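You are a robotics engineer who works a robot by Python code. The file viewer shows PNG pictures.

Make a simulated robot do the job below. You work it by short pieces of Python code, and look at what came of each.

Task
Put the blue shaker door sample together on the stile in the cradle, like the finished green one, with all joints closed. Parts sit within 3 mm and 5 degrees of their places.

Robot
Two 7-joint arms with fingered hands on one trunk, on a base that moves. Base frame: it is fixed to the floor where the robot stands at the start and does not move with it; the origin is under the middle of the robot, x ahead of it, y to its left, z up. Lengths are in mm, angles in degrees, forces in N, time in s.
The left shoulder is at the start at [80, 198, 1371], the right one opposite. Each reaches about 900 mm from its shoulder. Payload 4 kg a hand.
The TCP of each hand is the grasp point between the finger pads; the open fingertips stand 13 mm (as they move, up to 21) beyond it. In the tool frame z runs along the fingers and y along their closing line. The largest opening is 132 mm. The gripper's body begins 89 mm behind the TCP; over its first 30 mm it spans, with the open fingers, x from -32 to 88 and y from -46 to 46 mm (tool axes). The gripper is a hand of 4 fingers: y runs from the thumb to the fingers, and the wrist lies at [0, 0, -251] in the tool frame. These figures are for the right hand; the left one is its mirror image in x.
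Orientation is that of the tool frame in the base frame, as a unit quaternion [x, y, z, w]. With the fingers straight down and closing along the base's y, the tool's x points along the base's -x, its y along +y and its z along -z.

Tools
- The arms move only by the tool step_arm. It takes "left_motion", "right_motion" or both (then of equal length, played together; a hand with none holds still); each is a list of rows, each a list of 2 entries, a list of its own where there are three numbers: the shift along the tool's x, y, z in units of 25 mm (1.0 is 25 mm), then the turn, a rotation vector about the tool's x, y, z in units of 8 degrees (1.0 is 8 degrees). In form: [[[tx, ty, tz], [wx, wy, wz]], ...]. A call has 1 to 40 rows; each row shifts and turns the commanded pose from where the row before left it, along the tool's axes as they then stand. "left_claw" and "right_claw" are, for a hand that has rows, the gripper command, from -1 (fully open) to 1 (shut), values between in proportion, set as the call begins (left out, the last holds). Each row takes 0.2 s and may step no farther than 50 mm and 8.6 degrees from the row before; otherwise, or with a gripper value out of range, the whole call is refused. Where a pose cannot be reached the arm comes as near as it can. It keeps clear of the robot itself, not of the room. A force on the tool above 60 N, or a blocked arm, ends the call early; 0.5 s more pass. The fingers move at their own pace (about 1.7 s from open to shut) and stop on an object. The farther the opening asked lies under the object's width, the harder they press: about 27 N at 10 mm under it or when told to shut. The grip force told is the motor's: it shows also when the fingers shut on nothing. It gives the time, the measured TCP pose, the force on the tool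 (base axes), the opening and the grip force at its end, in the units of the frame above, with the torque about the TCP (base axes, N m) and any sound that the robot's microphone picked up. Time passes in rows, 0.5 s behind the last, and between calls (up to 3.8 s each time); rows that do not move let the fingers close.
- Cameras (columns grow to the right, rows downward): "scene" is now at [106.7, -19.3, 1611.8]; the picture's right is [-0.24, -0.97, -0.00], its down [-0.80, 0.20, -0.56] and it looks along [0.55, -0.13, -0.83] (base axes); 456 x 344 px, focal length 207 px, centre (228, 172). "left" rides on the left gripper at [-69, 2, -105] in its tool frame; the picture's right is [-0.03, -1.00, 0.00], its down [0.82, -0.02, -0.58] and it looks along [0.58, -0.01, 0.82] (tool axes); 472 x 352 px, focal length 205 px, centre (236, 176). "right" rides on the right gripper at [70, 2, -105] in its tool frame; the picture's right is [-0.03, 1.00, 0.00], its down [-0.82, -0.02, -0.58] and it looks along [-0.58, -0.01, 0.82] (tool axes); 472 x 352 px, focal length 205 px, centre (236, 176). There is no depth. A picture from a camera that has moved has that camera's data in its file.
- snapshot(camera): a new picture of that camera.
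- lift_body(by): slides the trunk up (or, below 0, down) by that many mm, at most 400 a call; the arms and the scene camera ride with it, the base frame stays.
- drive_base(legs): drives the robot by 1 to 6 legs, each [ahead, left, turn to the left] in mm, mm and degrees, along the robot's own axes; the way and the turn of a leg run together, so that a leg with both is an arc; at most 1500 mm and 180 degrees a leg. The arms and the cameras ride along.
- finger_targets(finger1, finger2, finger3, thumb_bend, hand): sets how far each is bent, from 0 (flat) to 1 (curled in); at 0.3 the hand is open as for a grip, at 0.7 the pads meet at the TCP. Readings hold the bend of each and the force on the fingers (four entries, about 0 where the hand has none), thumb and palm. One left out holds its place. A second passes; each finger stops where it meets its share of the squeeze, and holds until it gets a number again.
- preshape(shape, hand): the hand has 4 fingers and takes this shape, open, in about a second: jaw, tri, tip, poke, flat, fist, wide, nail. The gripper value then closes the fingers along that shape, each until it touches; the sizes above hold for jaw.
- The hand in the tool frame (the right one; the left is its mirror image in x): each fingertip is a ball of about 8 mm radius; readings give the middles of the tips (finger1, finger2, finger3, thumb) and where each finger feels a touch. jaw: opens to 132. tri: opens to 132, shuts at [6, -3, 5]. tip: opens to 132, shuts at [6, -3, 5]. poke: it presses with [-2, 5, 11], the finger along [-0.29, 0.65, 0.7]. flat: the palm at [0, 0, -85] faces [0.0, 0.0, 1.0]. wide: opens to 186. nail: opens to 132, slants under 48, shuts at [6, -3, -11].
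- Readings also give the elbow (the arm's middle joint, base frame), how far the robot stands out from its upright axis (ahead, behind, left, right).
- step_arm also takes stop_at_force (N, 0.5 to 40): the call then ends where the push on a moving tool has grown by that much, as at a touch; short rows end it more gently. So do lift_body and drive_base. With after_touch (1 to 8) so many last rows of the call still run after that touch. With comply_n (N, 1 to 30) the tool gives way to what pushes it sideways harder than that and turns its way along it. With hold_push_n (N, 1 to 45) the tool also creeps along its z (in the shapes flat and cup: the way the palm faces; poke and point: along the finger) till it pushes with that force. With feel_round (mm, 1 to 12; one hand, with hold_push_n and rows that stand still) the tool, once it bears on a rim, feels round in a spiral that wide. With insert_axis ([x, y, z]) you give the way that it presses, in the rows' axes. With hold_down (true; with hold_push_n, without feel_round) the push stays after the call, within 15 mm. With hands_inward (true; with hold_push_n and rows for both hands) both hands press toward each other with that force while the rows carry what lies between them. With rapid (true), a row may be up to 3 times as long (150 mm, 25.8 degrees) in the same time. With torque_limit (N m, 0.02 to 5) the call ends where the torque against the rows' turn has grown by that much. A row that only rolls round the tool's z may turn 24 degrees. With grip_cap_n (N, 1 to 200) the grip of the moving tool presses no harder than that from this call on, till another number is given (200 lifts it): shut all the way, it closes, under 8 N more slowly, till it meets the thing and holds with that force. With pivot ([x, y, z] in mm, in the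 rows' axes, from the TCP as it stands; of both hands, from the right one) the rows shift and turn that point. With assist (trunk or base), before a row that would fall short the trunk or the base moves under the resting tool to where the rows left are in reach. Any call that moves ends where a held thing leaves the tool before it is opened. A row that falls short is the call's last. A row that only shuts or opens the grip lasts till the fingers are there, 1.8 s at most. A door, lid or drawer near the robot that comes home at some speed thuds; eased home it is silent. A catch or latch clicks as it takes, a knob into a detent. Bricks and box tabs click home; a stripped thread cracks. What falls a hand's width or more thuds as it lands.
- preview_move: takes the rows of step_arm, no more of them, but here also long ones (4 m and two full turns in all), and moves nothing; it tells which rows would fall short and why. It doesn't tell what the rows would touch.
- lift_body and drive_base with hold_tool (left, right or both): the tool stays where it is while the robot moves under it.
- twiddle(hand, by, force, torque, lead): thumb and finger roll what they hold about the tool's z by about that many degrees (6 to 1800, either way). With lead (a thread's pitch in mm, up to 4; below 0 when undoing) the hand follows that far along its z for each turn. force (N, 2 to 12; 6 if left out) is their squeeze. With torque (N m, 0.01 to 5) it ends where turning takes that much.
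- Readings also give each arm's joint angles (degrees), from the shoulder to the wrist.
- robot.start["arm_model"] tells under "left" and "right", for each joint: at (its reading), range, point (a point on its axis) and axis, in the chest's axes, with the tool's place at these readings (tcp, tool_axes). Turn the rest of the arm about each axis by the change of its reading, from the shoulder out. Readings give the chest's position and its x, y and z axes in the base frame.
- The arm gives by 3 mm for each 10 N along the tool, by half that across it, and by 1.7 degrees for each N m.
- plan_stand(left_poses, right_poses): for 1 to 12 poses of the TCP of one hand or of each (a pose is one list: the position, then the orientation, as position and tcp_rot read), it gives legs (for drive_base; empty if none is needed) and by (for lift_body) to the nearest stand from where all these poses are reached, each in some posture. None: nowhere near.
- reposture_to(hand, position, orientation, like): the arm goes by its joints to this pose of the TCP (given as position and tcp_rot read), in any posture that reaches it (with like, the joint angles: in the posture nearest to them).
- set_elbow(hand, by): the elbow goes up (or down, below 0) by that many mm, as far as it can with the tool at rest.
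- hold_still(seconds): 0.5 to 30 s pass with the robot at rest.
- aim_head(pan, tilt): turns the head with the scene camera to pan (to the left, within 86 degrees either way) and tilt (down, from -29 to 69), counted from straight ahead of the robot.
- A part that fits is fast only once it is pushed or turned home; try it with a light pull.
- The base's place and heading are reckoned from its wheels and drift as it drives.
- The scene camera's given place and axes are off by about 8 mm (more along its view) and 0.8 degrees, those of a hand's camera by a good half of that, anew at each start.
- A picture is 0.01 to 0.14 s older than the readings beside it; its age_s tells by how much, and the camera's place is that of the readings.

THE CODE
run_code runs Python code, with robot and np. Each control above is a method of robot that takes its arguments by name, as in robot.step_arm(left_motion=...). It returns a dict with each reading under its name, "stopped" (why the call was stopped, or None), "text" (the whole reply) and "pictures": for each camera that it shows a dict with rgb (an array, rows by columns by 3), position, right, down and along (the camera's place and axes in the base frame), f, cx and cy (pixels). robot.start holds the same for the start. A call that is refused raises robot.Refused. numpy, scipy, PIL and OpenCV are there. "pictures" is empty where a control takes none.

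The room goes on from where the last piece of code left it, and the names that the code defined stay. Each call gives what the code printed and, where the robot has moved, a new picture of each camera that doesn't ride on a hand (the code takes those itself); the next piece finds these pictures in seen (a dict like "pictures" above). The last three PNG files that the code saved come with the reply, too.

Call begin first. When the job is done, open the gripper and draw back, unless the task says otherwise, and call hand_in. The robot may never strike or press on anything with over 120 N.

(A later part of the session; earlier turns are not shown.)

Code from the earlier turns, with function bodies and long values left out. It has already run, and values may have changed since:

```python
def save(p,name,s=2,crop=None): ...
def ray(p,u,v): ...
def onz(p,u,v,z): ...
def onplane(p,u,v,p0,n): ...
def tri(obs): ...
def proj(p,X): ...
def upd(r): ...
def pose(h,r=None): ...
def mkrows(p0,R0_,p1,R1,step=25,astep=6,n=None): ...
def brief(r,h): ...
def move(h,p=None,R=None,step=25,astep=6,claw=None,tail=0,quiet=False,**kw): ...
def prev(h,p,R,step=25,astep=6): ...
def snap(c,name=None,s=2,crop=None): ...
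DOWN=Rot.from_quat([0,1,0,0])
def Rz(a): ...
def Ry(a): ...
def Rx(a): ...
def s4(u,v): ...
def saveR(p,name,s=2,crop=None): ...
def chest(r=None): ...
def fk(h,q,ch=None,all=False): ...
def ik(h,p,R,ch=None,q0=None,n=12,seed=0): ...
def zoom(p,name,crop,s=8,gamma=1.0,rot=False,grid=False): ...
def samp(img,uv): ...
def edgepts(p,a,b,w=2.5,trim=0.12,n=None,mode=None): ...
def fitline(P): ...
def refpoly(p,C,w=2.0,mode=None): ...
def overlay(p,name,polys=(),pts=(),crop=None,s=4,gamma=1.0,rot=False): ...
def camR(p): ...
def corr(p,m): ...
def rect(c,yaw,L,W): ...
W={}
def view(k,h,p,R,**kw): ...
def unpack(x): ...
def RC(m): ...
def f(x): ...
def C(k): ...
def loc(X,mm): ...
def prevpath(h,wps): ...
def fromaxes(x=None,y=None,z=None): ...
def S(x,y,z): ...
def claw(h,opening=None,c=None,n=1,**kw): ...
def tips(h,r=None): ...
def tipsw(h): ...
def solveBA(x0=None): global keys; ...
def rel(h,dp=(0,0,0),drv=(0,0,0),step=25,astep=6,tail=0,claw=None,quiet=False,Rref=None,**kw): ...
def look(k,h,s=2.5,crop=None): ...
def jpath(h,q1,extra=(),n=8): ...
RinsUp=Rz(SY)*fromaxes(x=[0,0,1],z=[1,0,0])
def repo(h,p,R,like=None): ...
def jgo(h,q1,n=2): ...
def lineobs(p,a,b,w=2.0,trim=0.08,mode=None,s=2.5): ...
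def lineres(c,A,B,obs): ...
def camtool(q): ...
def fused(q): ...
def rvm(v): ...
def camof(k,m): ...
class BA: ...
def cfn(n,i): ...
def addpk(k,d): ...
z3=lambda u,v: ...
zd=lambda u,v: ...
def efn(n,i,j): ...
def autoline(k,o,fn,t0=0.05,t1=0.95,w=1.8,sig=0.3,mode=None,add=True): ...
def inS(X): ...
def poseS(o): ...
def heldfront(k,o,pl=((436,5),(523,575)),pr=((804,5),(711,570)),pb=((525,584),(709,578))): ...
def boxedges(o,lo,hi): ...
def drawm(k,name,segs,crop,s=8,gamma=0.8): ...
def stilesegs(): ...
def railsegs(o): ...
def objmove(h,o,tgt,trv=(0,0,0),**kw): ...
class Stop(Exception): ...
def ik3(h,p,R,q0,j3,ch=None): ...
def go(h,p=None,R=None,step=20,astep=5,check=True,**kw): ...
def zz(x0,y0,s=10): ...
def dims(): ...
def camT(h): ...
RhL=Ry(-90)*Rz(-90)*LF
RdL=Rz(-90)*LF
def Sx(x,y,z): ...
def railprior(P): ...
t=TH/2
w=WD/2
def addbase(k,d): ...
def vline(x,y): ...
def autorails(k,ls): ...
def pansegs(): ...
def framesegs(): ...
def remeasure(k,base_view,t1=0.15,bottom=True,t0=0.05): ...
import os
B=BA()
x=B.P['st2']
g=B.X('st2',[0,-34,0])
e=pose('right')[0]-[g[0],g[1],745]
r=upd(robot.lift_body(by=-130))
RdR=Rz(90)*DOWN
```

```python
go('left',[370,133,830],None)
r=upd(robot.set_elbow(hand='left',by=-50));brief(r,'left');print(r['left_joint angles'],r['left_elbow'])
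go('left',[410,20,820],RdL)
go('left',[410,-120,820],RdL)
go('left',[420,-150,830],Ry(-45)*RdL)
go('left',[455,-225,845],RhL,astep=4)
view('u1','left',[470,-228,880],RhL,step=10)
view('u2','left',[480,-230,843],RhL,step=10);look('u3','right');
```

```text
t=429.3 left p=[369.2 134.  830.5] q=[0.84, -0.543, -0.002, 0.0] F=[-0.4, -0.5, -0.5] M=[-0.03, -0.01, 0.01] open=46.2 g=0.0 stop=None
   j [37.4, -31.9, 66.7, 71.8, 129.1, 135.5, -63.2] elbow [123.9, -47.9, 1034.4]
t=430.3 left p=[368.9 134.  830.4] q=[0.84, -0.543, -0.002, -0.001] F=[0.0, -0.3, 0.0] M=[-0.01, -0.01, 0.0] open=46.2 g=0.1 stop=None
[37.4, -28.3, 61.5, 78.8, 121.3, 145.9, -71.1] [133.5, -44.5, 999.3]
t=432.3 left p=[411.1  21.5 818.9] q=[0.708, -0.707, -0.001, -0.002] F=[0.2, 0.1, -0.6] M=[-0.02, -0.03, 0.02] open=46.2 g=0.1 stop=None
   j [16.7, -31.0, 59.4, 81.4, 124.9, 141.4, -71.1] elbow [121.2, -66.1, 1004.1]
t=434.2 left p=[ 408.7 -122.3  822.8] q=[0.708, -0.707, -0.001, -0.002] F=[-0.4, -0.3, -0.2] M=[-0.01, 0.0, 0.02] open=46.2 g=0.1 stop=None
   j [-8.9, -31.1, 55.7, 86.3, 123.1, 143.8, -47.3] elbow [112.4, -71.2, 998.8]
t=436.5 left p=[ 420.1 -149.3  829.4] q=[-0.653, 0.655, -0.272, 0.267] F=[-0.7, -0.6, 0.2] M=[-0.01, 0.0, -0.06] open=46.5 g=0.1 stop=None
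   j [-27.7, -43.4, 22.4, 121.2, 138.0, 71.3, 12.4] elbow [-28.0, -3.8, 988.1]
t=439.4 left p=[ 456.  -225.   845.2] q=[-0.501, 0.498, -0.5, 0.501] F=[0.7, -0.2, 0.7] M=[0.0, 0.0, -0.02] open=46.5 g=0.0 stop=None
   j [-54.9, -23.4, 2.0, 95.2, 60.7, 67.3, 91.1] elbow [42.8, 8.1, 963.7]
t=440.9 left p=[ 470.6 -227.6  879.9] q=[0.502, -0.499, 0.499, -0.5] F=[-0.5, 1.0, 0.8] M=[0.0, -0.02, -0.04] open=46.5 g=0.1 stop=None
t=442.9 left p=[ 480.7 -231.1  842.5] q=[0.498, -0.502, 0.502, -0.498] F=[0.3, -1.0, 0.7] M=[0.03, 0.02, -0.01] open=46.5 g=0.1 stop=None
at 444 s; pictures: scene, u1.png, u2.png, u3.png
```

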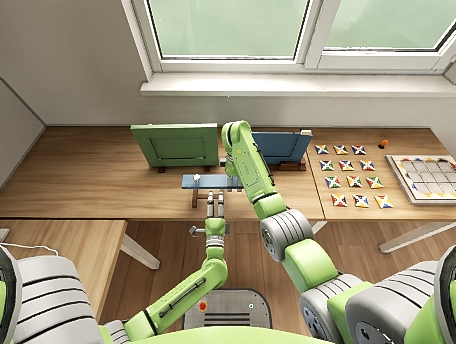

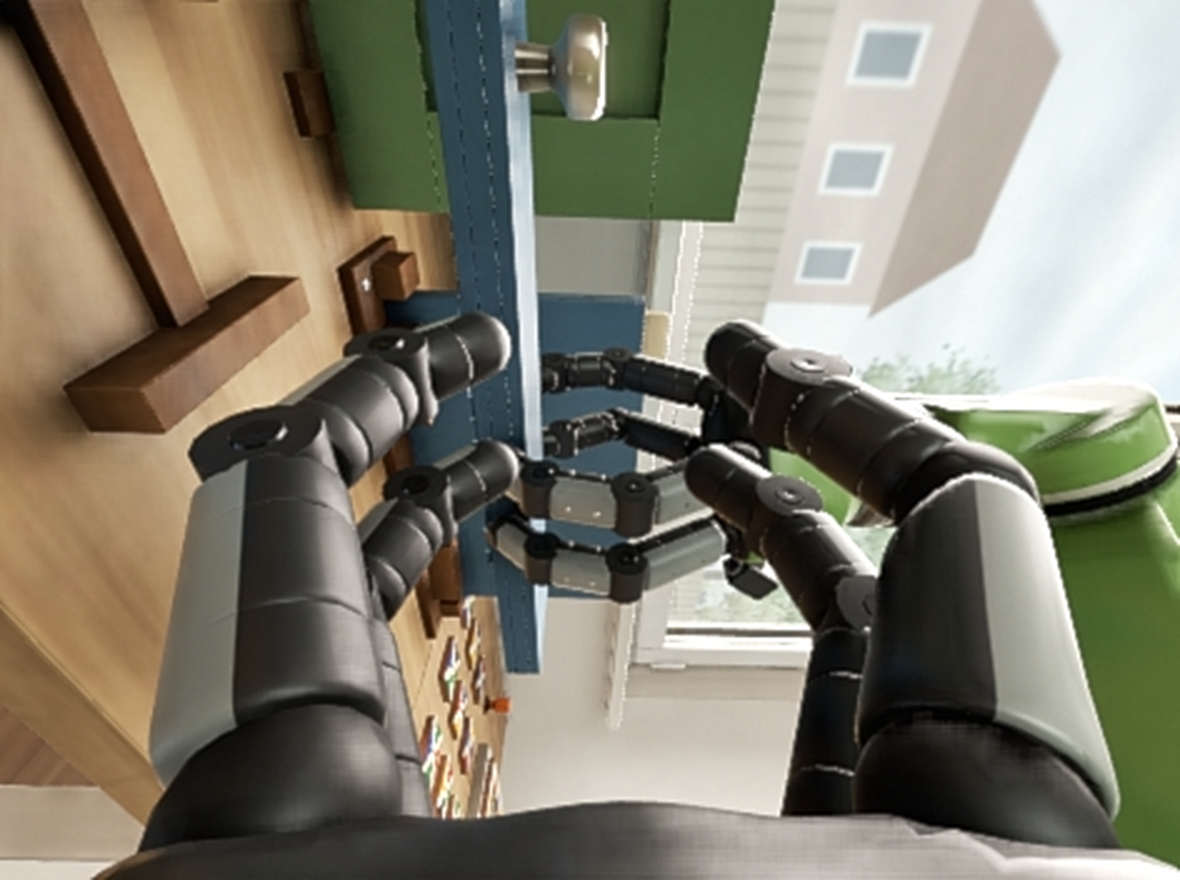

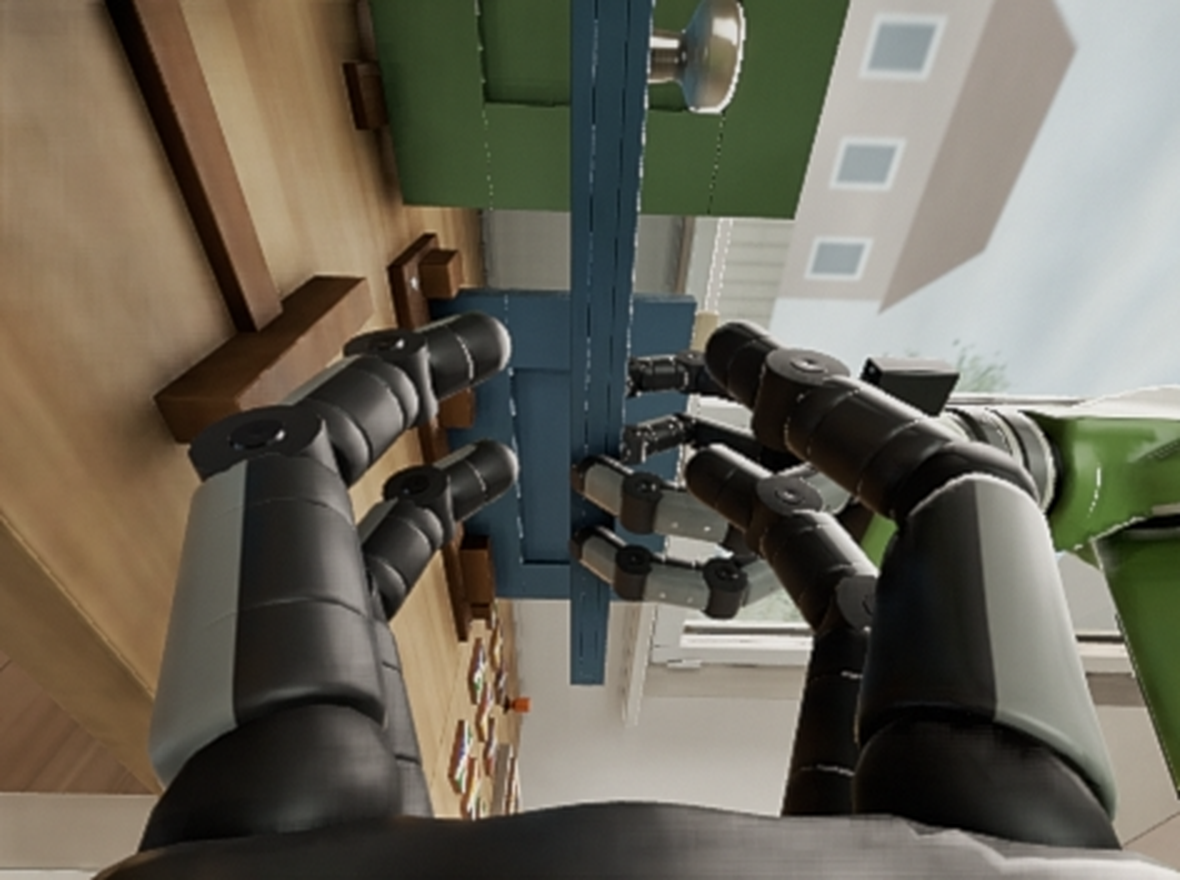

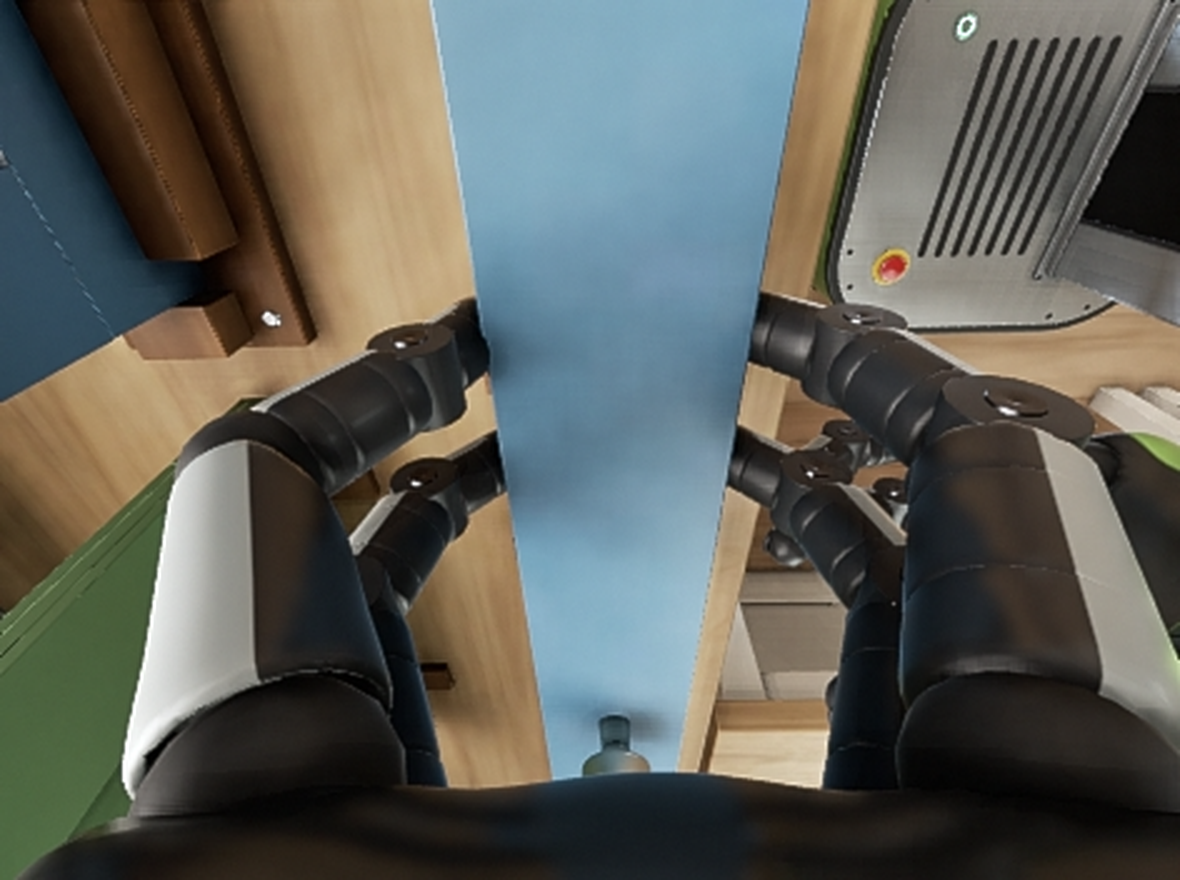

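```python
SL=169.7
# local: x width (groove at +x), y length, z thickness, origin centre
B.par('top',[555,-265,842,0,0,0]);B.obs=[]
def Ly(x,z):return [[x,-100,z],[x,100,z]]
B.ln('u2','top',Ly(-w,-t),lineobs(W['u2'],(571,220),(571,290),mode=[1,0.5,0]));B.ln('u2','top',Ly(-w,-t),lineobs(W['u2'],(571,610),(572,680),mode=[1,0.5,0]))
B.ln('u2','top',Ly(-w,t),lineobs(W['u2'],(637,220),(632,290),mode=[1,0.5,0]),0.5);B.ln('u2','top',Ly(-w,t),lineobs(W['u2'],(608,610),(603,680),mode=[1,0.5,0]))
B.pt('u2','top',[-w,-SL,0],(587,684));B.pt('u1','top',[-w,-SL,-t],(507,672))
B.ln('u1','top',Ly(-w,-t),lineobs(W['u1'],(429,5),(452,205)))
B.ln('u3','top',Ly(w,t),lineobs(W['u3'],(431,5),(474,280),mode=[-0.7,0,0.7]));B.ln('u3','top',Ly(w,t),lineobs(W['u3'],(515,540),(550,765),mode=[-0.7,0,0.7]))
B.ln('u3','top',Ly(-w,t),lineobs(W['u3'],(809,5),(763,280),mode=[-0.7,0,0.7]));B.ln('u3','top',Ly(-w,t),lineobs(W['u3'],(718,530),(678,765),mode=[-0.7,0,0.7]))
B.solve(free=['top','v_u1','v_u2','v_u3'])
print(pose('right')[0],tipsw('right'),tipsw('left'))
for k in('u1','u2','u3'):print(k,B.P['v_'+k].round(2).tolist())
```

```text
cost 0.7 40 24
top [555.31, -264.82, 843.92, -0.45, -1.63, -0.66] [0.55, 1.67, 0.84, 0.07, 2.19, 0.08]
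[ 555.1 -300.9  847.7] [[ 522.8 -318.4  843.5]
 [ 522.6 -282.4  842.9]
 [ 586.1 -282.8  842.9]
 [ 586.4 -319.7  844.2]] [[ 485.3 -213.3  811.8]
 [ 485.5 -249.   811.6]
 [ 485.2 -248.3  874.2]
 [ 486.  -213.1  873.5]]
u1 [-0.2, 0.13, -0.09, -0.01, -0.01, -0.01]
u2 [0.13, -0.12, 0.07, 0.01, 0.0, 0.01]
u3 [-0.03, 0.04, -0.06, -0.01, -0.0, 0.0]
at 444 s; pictures: none, as the robot has not moved
```

```python
rel('left',[0,1,1],[-0.45,0,-0.6],tail=1)
r=rel('left',[63,0,0],step=4,stop_at_force=3,tail=1);print(tipsw('left'),r['right_force'])
assert not r['stopped']
look('u4','left',2)
```

```text
t=444.8 left p=[ 480.  -229.9  843.9] q=[0.497, -0.504, 0.504, -0.495] F=[-0.2, 0.6, 0.1] M=[0.0, -0.01, 0.01] open=46.5 g=0.1 stop=None
t=448.7 left p=[ 543.  -229.3  845.8] q=[0.497, -0.504, 0.504, -0.495] F=[0.1, -0.4, 0.0] M=[-0.03, 0.02, -0.03] open=46.5 g=0.0 stop=None
[[ 547.6 -211.4  815. ]
 [ 547.6 -247.1  814.8]
 [ 547.3 -246.4  877.4]
 [ 548.4 -211.2  876.7]] [-0.5, 0.5, -2.4]
at 449 s; pictures: scene, u4.png
```

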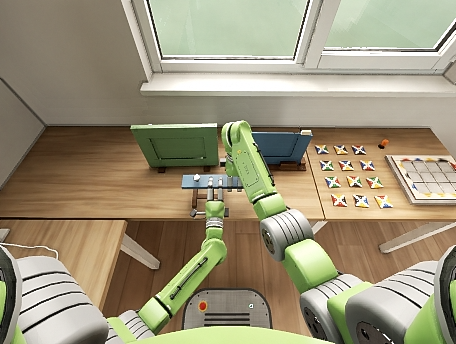

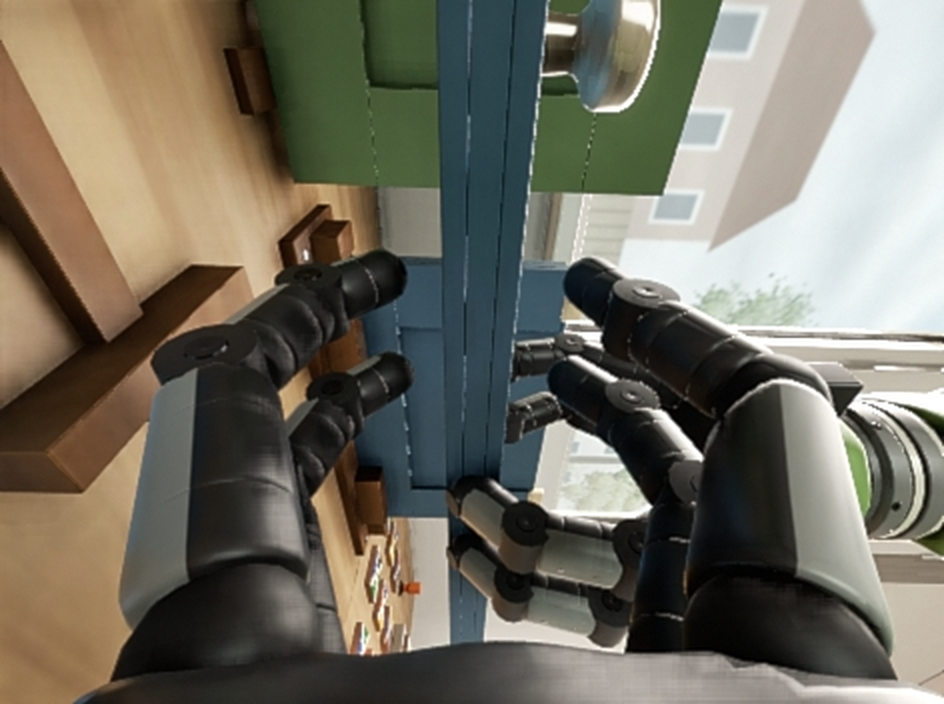

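```python
rel('left',[0,0,-1.3],tail=1)
r=claw('left',c=1,n=4);brief(r,'left');brief(r,'right');print(r['left_finger forces'],r.get('left_touch'))
assert min(np.array(r['left_finger forces'])[[0,1,2,4]])>15
r=claw('right',84,n=3);brief(r,'left');brief(r,'right')
look('u5','left',2)
r=rel('right',[0,-25,45],step=8,tail=1);brief(r,'left');print(r.get('left_touch'))
rel('right',[0,-150,60],step=20)
look('u6','left',2);
```

```text
t=450.2 left p=[ 541.8 -228.3  842.1] q=[0.497, -0.502, 0.507, -0.494] F=[0.3, 0.2, -0.5] M=[0.01, 0.01, 0.0] open=46.5 g=0.0 stop=None
t=452.6 left p=[ 542.2 -228.2  842. ] q=[0.498, -0.501, 0.506, -0.495] F=[0.5, 0.4, 0.6] M=[0.01, 0.0, 0.05] open=15.1 g=27.1 stop=None
t=452.6 right p=[ 554.9 -300.9  847.6] q=[-0.706, 0.708, 0.002, 0.0] F=[-1.9, 0.3, -2.7] M=[-0.07, 0.03, 0.04] open=48.9 g=27.0 stop=None
[23.7, 23.4, 22.6, 0.0, 24.4, 0.0] [[-18.7, 10.0, 3.5], [17.7, 9.9, 5.1], [17.6, -9.8, 5.2], [-18.1, -8.6, 3.7]]
t=454.6 left p=[ 542.  -231.3  841.6] q=[0.497, -0.503, 0.505, -0.495] F=[-0.3, 0.3, -0.8] M=[0.08, 0.03, -0.02] open=15.1 g=27.7 stop=None
t=454.6 right p=[ 554.9 -300.6  847.8] q=[-0.706, 0.708, 0.003, 0.002] F=[0.0, -0.3, 1.2] M=[0.03, 0.02, 0.01] open=83.7 g=0.0 stop=None
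t=457.0 right p=[ 555.3 -325.3  894.8] q=[-0.706, 0.708, 0.003, 0.002] F=[-0.3, -0.1, -0.3] M=[-0.01, -0.01, -0.04] open=83.7 g=0.1 stop=None
t=457.0 left p=[ 542.  -231.3  841.4] q=[0.497, -0.503, 0.505, -0.495] F=[-0.1, -0.5, -0.3] M=[0.1, 0.03, -0.03] open=15.1 g=26.7 stop=None
[[-17.2, 9.9, 4.8], [17.9, 9.7, 5.0], [18.6, -9.2, 4.5], [-18.0, -9.3, 3.7]]
t=459.7 right p=[ 553.9 -473.7  953.6] q=[-0.706, 0.708, 0.003, 0.002] F=[0.0, -0.6, -0.4] M=[-0.02, -0.03, -0.02] open=83.7 g=0.0 stop=None
at 460 s; pictures: scene, u5.png, u6.png
```

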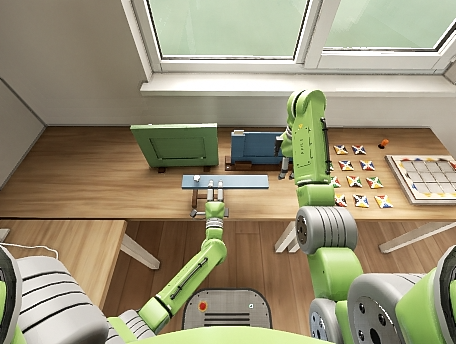

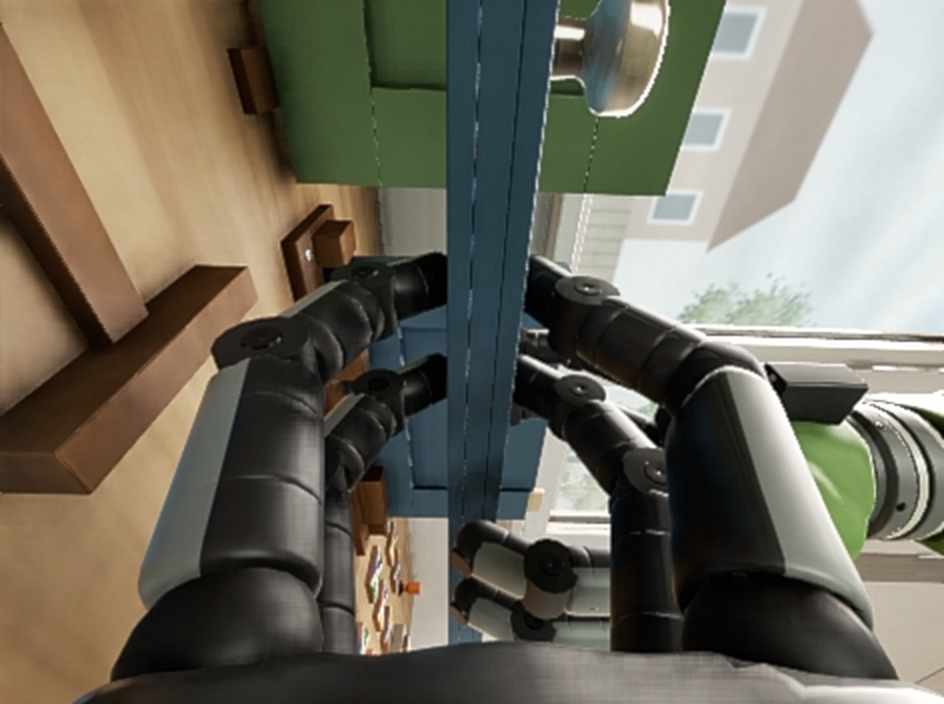

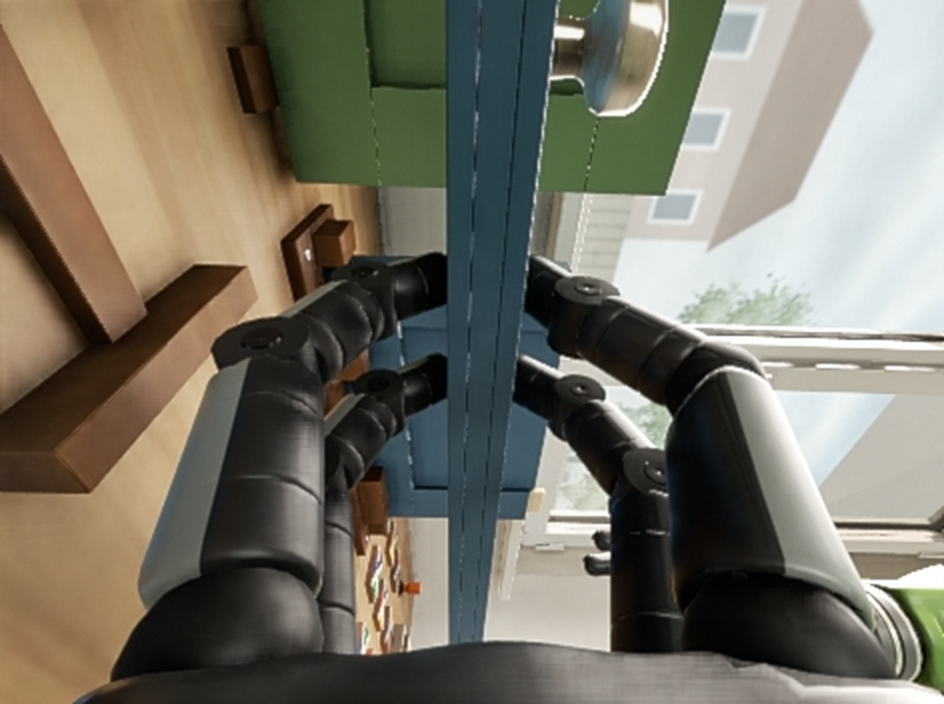

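```python
go('left',[500,-170,850],Ry(-45)*RdL,step=12,astep=4)
r=go('left',[470,-120,860],RdL,step=12,astep=4);print(r.get('left_touch'))
print(prevpath('right',[([540,-560,900],RdR,4),([540,-580,890],Rz(-45)*Ry(-45)*RdR,10),([550,-600,890],Rz(-45)*Ry(-90)*RdR,8),([550,-600,890],Rz(-45)*RinsUp,8),([520,-560,890],Rz(10)*RinsUp,8)]))
```

```text
t=463.0 left p=[ 500.2 -168.   849.5] q=[0.653, -0.652, 0.275, -0.27] F=[0.0, 0.2, -2.6] M=[0.03, 0.01, -0.02] open=15.7 g=27.1 stop=None
   j [-22.7, -35.5, 35.3, 105.1, 141.0, 74.4, 4.6] elbow [39.8, -44.2, 983.9]
t=465.7 left p=[ 470.7 -119.6  861.4] q=[0.708, -0.706, -0.005, -0.001] F=[-0.2, 0.9, -2.7] M=[0.11, 0.01, 0.01] open=15.7 g=27.3 stop=None
   j [-7.1, -22.2, 66.4, 67.6, 120.7, 146.4, -51.2] elbow [175.0, -78.5, 1036.0]
[[-17.9, 10.3, 4.0], [17.5, 9.9, 3.8], [17.7, -8.8, 4.7], [-17.8, -9.2, 3.6]]
[4, 14, 22, 30, 38]
right hand would fall short: row 36, 37 (row 36: the arm can't take that pose from this posture; short by 8.0 mm and 9.0 degrees; another posture of the arm reaches the last pose; with assist the robot looks for a place from which the rows are in reach)
right fingertips at the last pose, as now bent (base frame): [[533.0, -609.0, 909.0], [533.0, -610.0, 873.0], [518.0, -511.0, 873.0], [519.0, -512.0, 909.0]]
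at 466 s; pictures: scene
```

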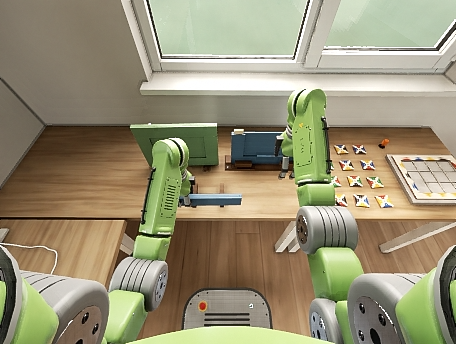

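```python
r=upd(robot.lift_body(by=125));brief(r,'left');brief(r,'right');print(r['chest position'])
wp=[([520,-540,900],RdR,4),([520,-560,880],Rz(-40)*Ry(-45)*RdR,10),([530,-560,880],Rz(-40)*Ry(-90)*RdR,8),([530,-560,880],Rz(-40)*RinsUp,8),([480,-520,890],Rz(5)*RinsUp,8)]
print(prevpath('right',wp))
```

```text
t=467.7 left p=[ 471.3 -119.4  986.9] q=[-0.707, 0.707, 0.004, -0.001] F=[-0.1, 0.2, -2.8] M=[0.05, 0.02, -0.01] open=15.9 g=26.9 stop=None
t=467.7 right p=[ 555.4 -474.1 1076.5] q=[-0.706, 0.708, 0.003, 0.002] F=[0.2, -0.7, -0.2] M=[0.04, 0.0, -0.03] open=83.7 g=0.1 stop=None
[18.0, -266.5, 1407.4]
[4, 14, 22, 30, 38]
every row is in reach
right fingertips at the last pose, as now bent (base frame): [[487.0, -570.0, 910.0], [487.0, -570.0, 874.0], [480.0, -470.0, 874.0], [481.0, -471.0, 910.0]]
at 468 s; pictures: scene
```

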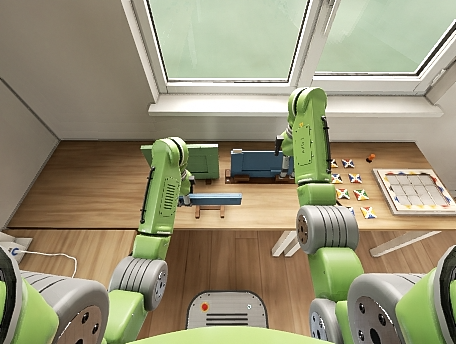

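```python
for P,R,n in wp[:-1]:go('right',P,R,astep=6)
go('right',[458,-540,880],Rz(5)*RinsUp)
r=go('left',[430,-290,1040],RdL,step=12);print(r.get('left_touch'))
r=upd(robot.drive_base(legs=[[0,-80,0],[205,0,0]]));brief(r,'left');brief(r,'right');print(r['robot x, y, heading'],r['chest position'],r.get('left_touch'))
upd(robot.preshape(shape='wide',hand='right'))
look('v1','right');
```

```text
t=470.2 right p=[ 517.4 -540.2  901.9] q=[-0.705, 0.709, 0.003, -0.002] F=[-0.3, 0.2, 0.0] M=[0.01, -0.01, -0.02] open=83.8 g=0.1 stop=None
   j [9.4, -8.8, 57.5, 47.5, 139.7, 119.0, -50.1] elbow [215.1, -486.2, 1156.2]
t=472.5 right p=[ 524.1 -560.9  879.5] q=[-0.392, 0.835, -0.349, 0.164] F=[-0.6, -0.6, 0.3] M=[0.02, 0.0, -0.03] open=83.8 g=0.1 stop=None
   j [-4.6, -27.7, 37.7, 78.9, 125.9, 68.1, 35.6] elbow [81.1, -466.5, 1096.0]
t=474.7 right p=[ 527.7 -559.2  880.3] q=[0.301, -0.639, 0.642, -0.299] F=[-0.5, 0.3, 1.1] M=[0.0, -0.01, 0.01] open=83.8 g=0.0 stop=None
   j [-16.5, -7.9, 7.2, 58.8, 49.9, 72.5, 106.9] elbow [103.7, -462.0, 1074.7]
t=478.1 right p=[ 530.7 -560.6  879.5] q=[0.662, -0.251, 0.661, 0.249] F=[0.0, 0.5, -0.2] M=[0.02, 0.0, 0.02] open=83.8 g=0.0 stop=None
   j [-16.7, -9.5, 14.1, 52.4, 50.1, 74.4, 17.0] elbow [112.3, -461.9, 1077.7]
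t=480.5 right p=[ 457.  -539.   878.9] q=[0.706, 0.024, 0.707, -0.026] F=[0.2, -0.8, -0.4] M=[0.03, 0.0, 0.01] open=83.8 g=0.1 stop=None
   j [38.5, -26.7, 12.5, 68.7, -75.2, 63.0, 116.8] elbow [29.0, -414.9, 1087.2]
t=484.8 left p=[ 428.1 -289.6 1039.8] q=[0.708, -0.706, 0.001, 0.0] F=[0.0, 0.6, -2.8] M=[0.11, -0.01, 0.04] open=15.9 g=27.0 stop=None
   j [-32.8, -20.7, 79.1, 55.9, 117.0, 151.3, -29.4] elbow [182.8, -129.4, 1201.9]
[[-18.7, 9.7, 4.2], [17.6, 9.6, 4.1], [18.3, -8.8, 5.0], [-19.4, -9.3, 3.3]]
t=487.9 left p=[ 640.7 -373.2 1039.7] q=[0.707, -0.707, 0.0, 0.0] F=[0.0, -0.5, -2.7] M=[0.08, 0.03, 0.03] open=15.9 g=26.5 stop=None
t=487.9 right p=[ 669.1 -623.6  878.3] q=[0.707, 0.025, 0.707, -0.025] F=[0.4, 0.0, 1.0] M=[0.01, 0.01, 0.05] open=83.8 g=0.2 stop=None
[227.6, -353.4, -0.8] [228.7, -352.0, 1413.8] [[-18.5, 9.7, 3.3], [17.8, 9.3, 4.3], [18.0, -9.2, 4.8], [-17.9, -8.4, 4.1]]
at 489 s; pictures: scene, v1.png
```

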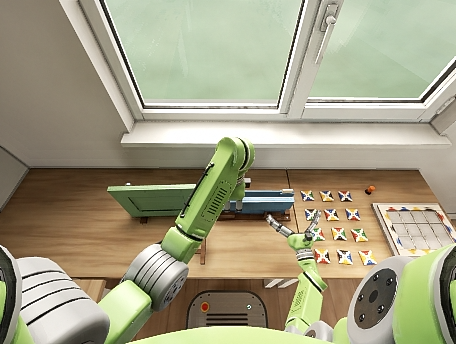

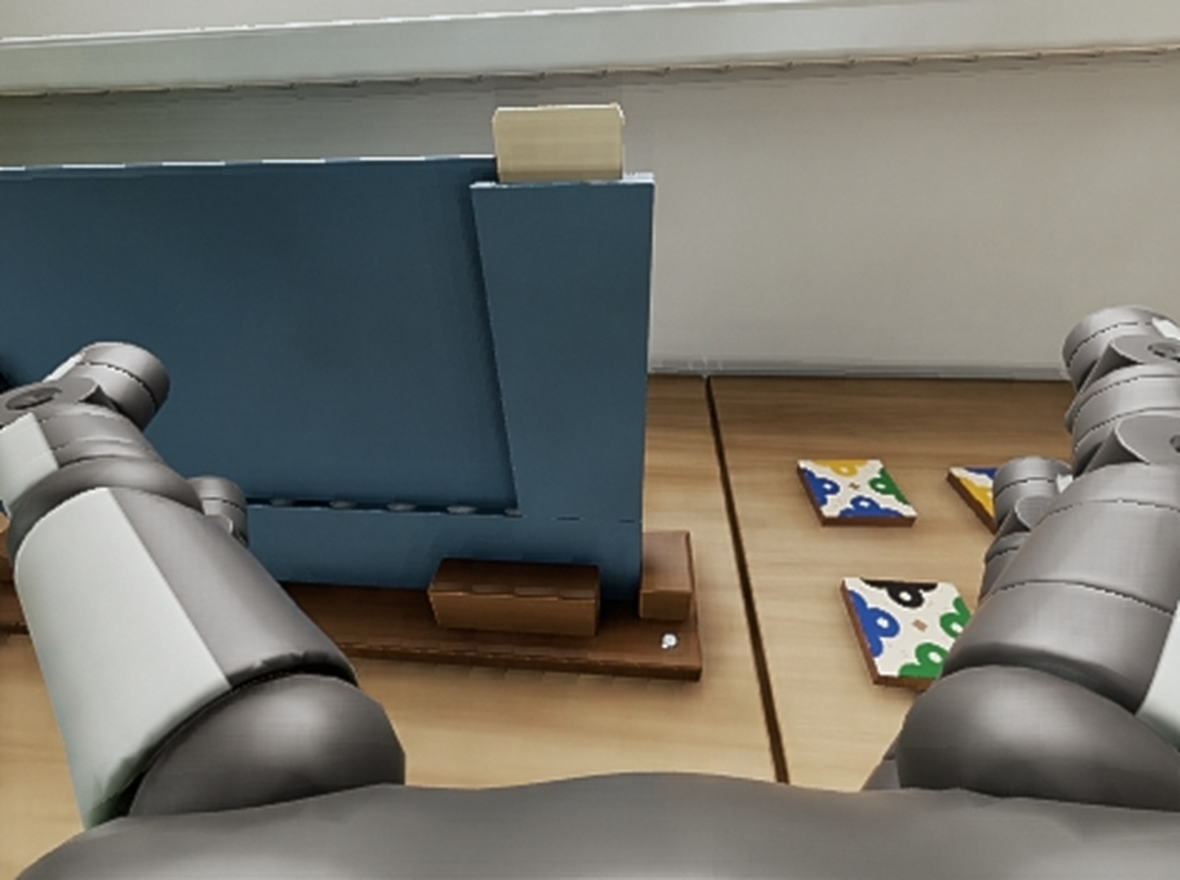

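```python
go('right',[630,-640,900],Rz(30)*RinsUp)
go('left',[690,-430,1030],Rz(-1)*RdL,step=12)
r=go('left',[742,-430,996],Rz(-1.2)*RdL,step=8,tail=1)
go('right',[630,-640,915],Rz(35)*RinsUp,tail=1);look('v2','right')
go('right',[680,-740,955],Rz(52)*RinsUp,tail=1);look('v3','right')
go('right',[640,-640,890],Rz(28)*RinsUp)
go('right',[660,-600,880],Rz(20)*RinsUp)
go('right',[660,-470,875],Rz(4)*RinsUp,tail=1);look('v4','right');look('v5','left');os.remove('v5.png')
```

```text
t=490.9 right p=[ 629.7 -639.6  899.8] q=[0.686, 0.176, 0.684, -0.176] F=[-0.1, -0.1, -0.2] M=[0.01, 0.02, 0.01] open=184.1 g=0.0 stop=None
   j [62.8, -13.9, 11.5, 63.1, -128.0, 112.4, 114.0] elbow [298.0, -539.3, 1085.0]
t=492.7 left p=[ 690.7 -429.8 1030.9] q=[-0.701, 0.713, 0.0, 0.002] F=[-0.1, -0.6, -2.8] M=[0.11, 0.02, -0.03] open=15.9 g=26.8 stop=None
   j [-35.3, 2.0, 62.2, 46.9, 122.6, 144.2, -22.3] elbow [448.1, -253.0, 1208.4]
t=494.7 left p=[ 742.9 -429.2  994.5] q=[-0.702, 0.712, -0.001, -0.001] F=[-0.5, -0.2, -2.8] M=[0.09, -0.02, 0.01] open=15.6 g=26.8 stop=None
   j [-31.7, 15.0, 46.6, 43.3, 131.6, 132.2, -17.0] elbow [484.8, -263.4, 1205.9]
t=495.7 right p=[ 629.3 -640.8  913.8] q=[0.678, 0.206, 0.675, -0.207] F=[-1.1, 0.5, 0.1] M=[0.02, 0.01, 0.01] open=184.1 g=0.0 stop=None
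   j [62.5, -12.4, 12.7, 63.7, -133.5, 118.8, 113.6] elbow [302.1, -550.5, 1083.7]
t=498.1 right p=[ 679.7 -739.   956.2] q=[0.637, 0.306, 0.638, -0.305] F=[0.1, 0.0, -0.3] M=[-0.01, 0.02, -0.01] open=184.1 g=0.1 stop=None
   j [59.8, 27.6, 2.0, 31.5, -154.8, 140.0, 95.0] elbow [395.6, -714.1, 1134.5]
t=500.3 right p=[ 639.7 -639.5  890. ] q=[0.687, 0.165, 0.688, -0.164] F=[-0.6, 0.3, 0.6] M=[-0.01, 0.01, 0.01] open=184.1 g=0.0 stop=None
   j [60.5, -13.3, 11.9, 59.7, -123.2, 107.5, 113.7] elbow [302.0, -543.4, 1083.8]
t=501.5 right p=[ 660.4 -600.7  880.4] q=[0.699, 0.116, 0.696, -0.116] F=[-0.1, 0.8, -0.1] M=[0.0, -0.04, 0.02] open=184.1 g=0.2 stop=None
   j [47.2, -21.4, 12.5, 64.0, -100.7, 84.3, 118.5] elbow [268.9, -511.7, 1088.6]
t=503.3 right p=[ 661.8 -468.2  874.5] q=[0.705, 0.017, 0.708, -0.02] F=[0.0, 0.6, 0.6] M=[-0.03, 0.02, 0.01] open=184.2 g=0.1 stop=None
   j [-32.7, -27.1, 10.6, 67.8, 26.6, 55.2, 44.5] elbow [226.4, -596.6, 1093.4]
at 504 s; pictures: scene, v2.png, v3.png, v4.png
```

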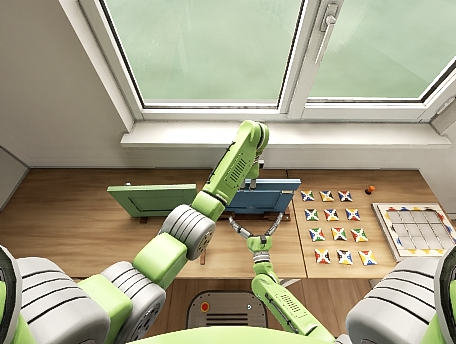

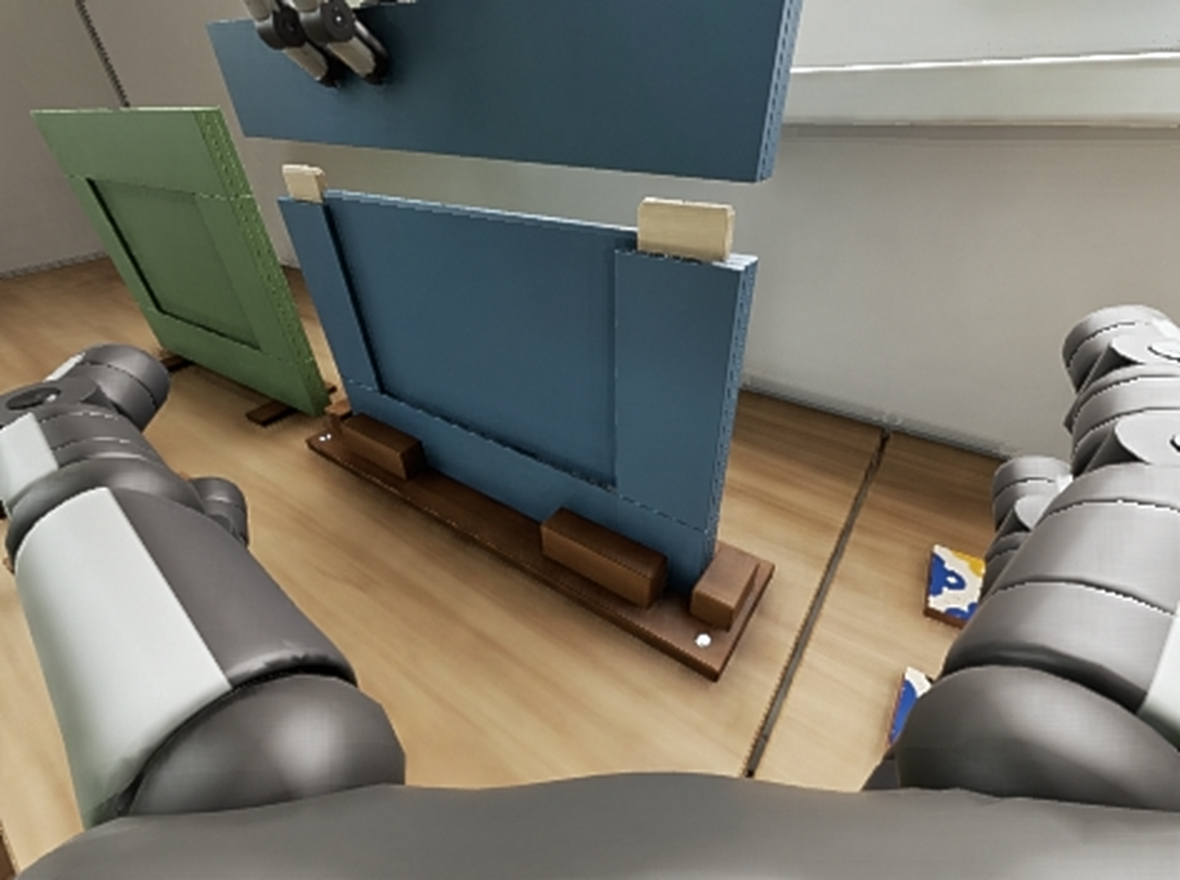

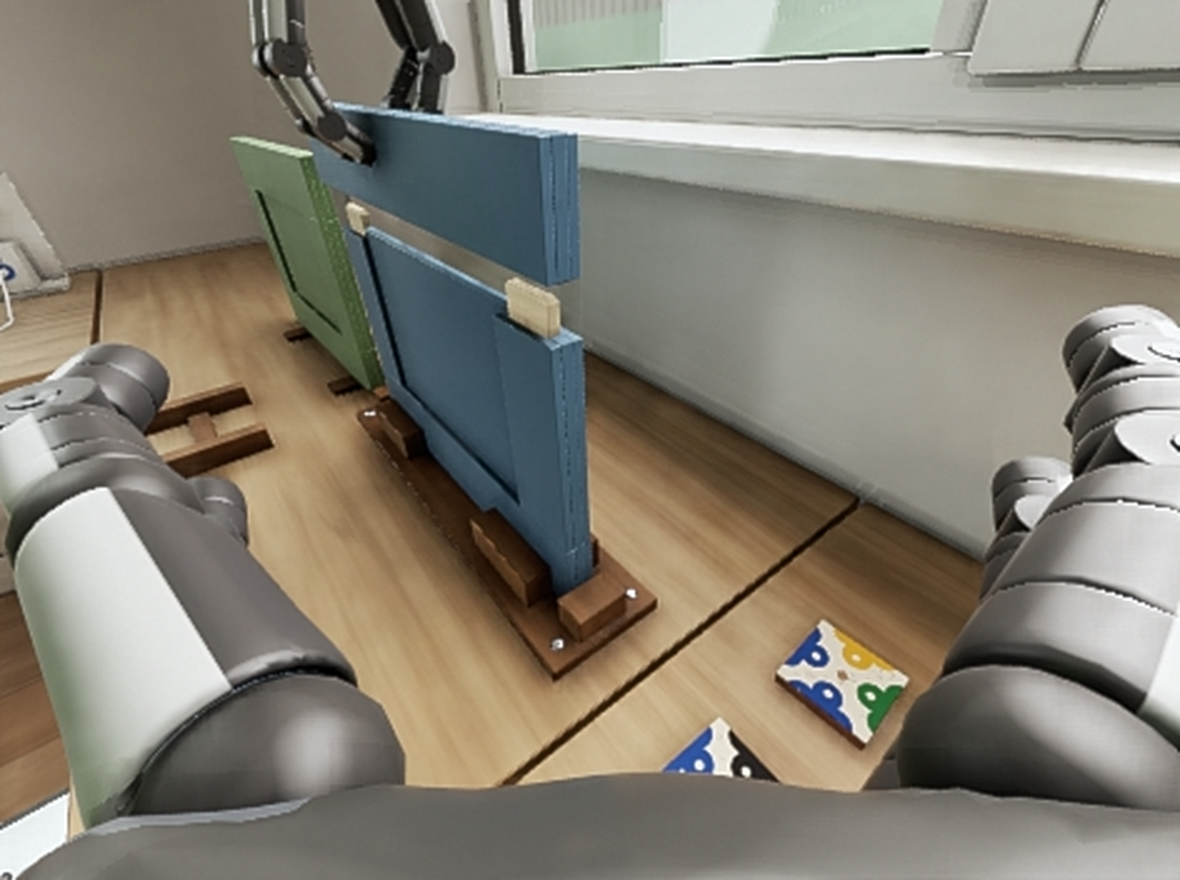

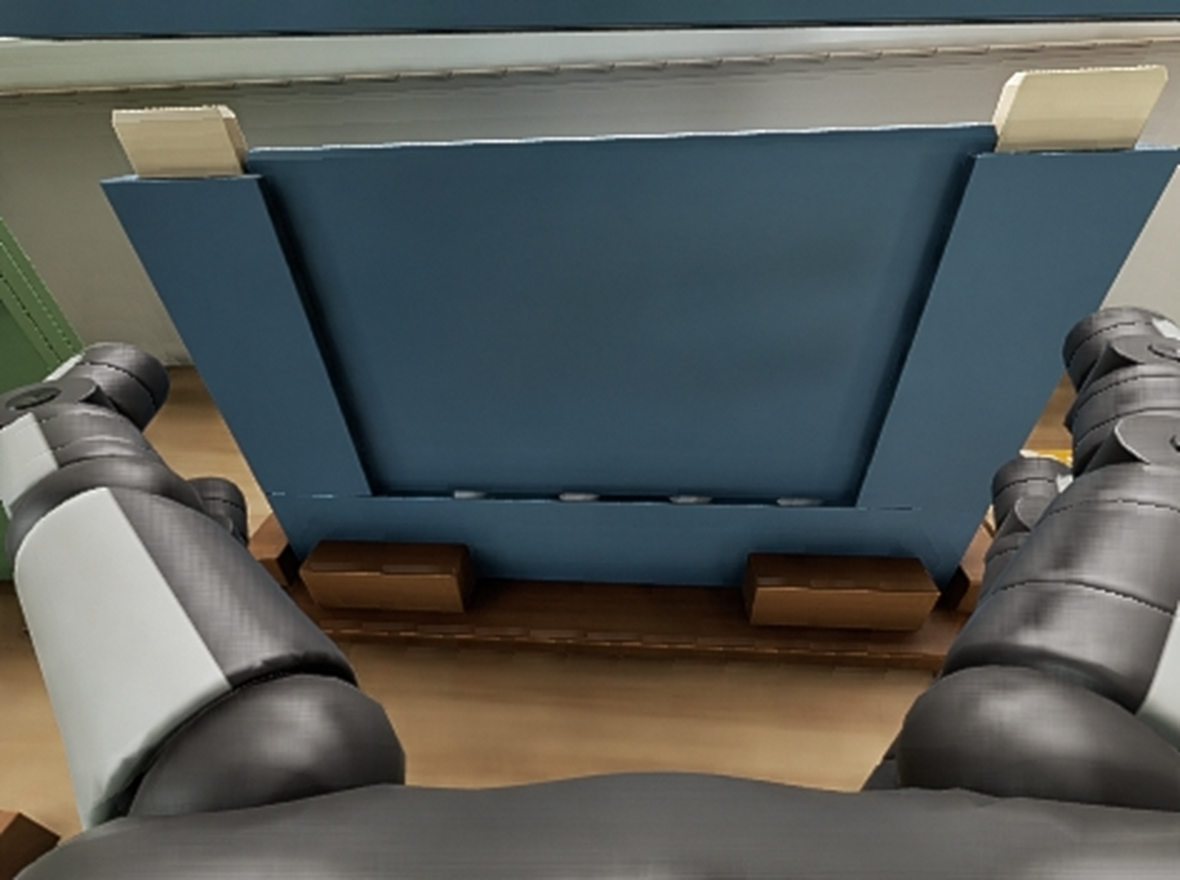

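```python
for P,a in (([640,-460,915],2),([650,-450,915],0),([645,-440,910],0),([655,-460,910],2)):
    tx=prev('right',P,Rz(a)*RinsUp);print(P,a,tx[:160])
    if 'every' in tx:break
go('right',P,Rz(a)*RinsUp,step=10,tail=1);look('v4','right');
```

```text
[640, -460, 915] 2 every row is in reach
right fingertips at the last pose, as now bent (base frame): [[631.0, -559.0, 933.0], [630.0, -559.0, 897.0], [626.0, -358.0, 896.0], [624
t=505.6 right p=[ 639.1 -459.9  913.1] q=[0.71, 0.009, 0.704, -0.008] F=[0.3, -0.4, 0.8] M=[0.0, 0.01, 0.04] open=184.2 g=0.0 stop=None
   j [-45.7, -36.0, 16.8, 77.3, 45.3, 60.8, 25.3] elbow [217.8, -636.3, 1107.2]
at 506 s; pictures: scene, v4.png
```

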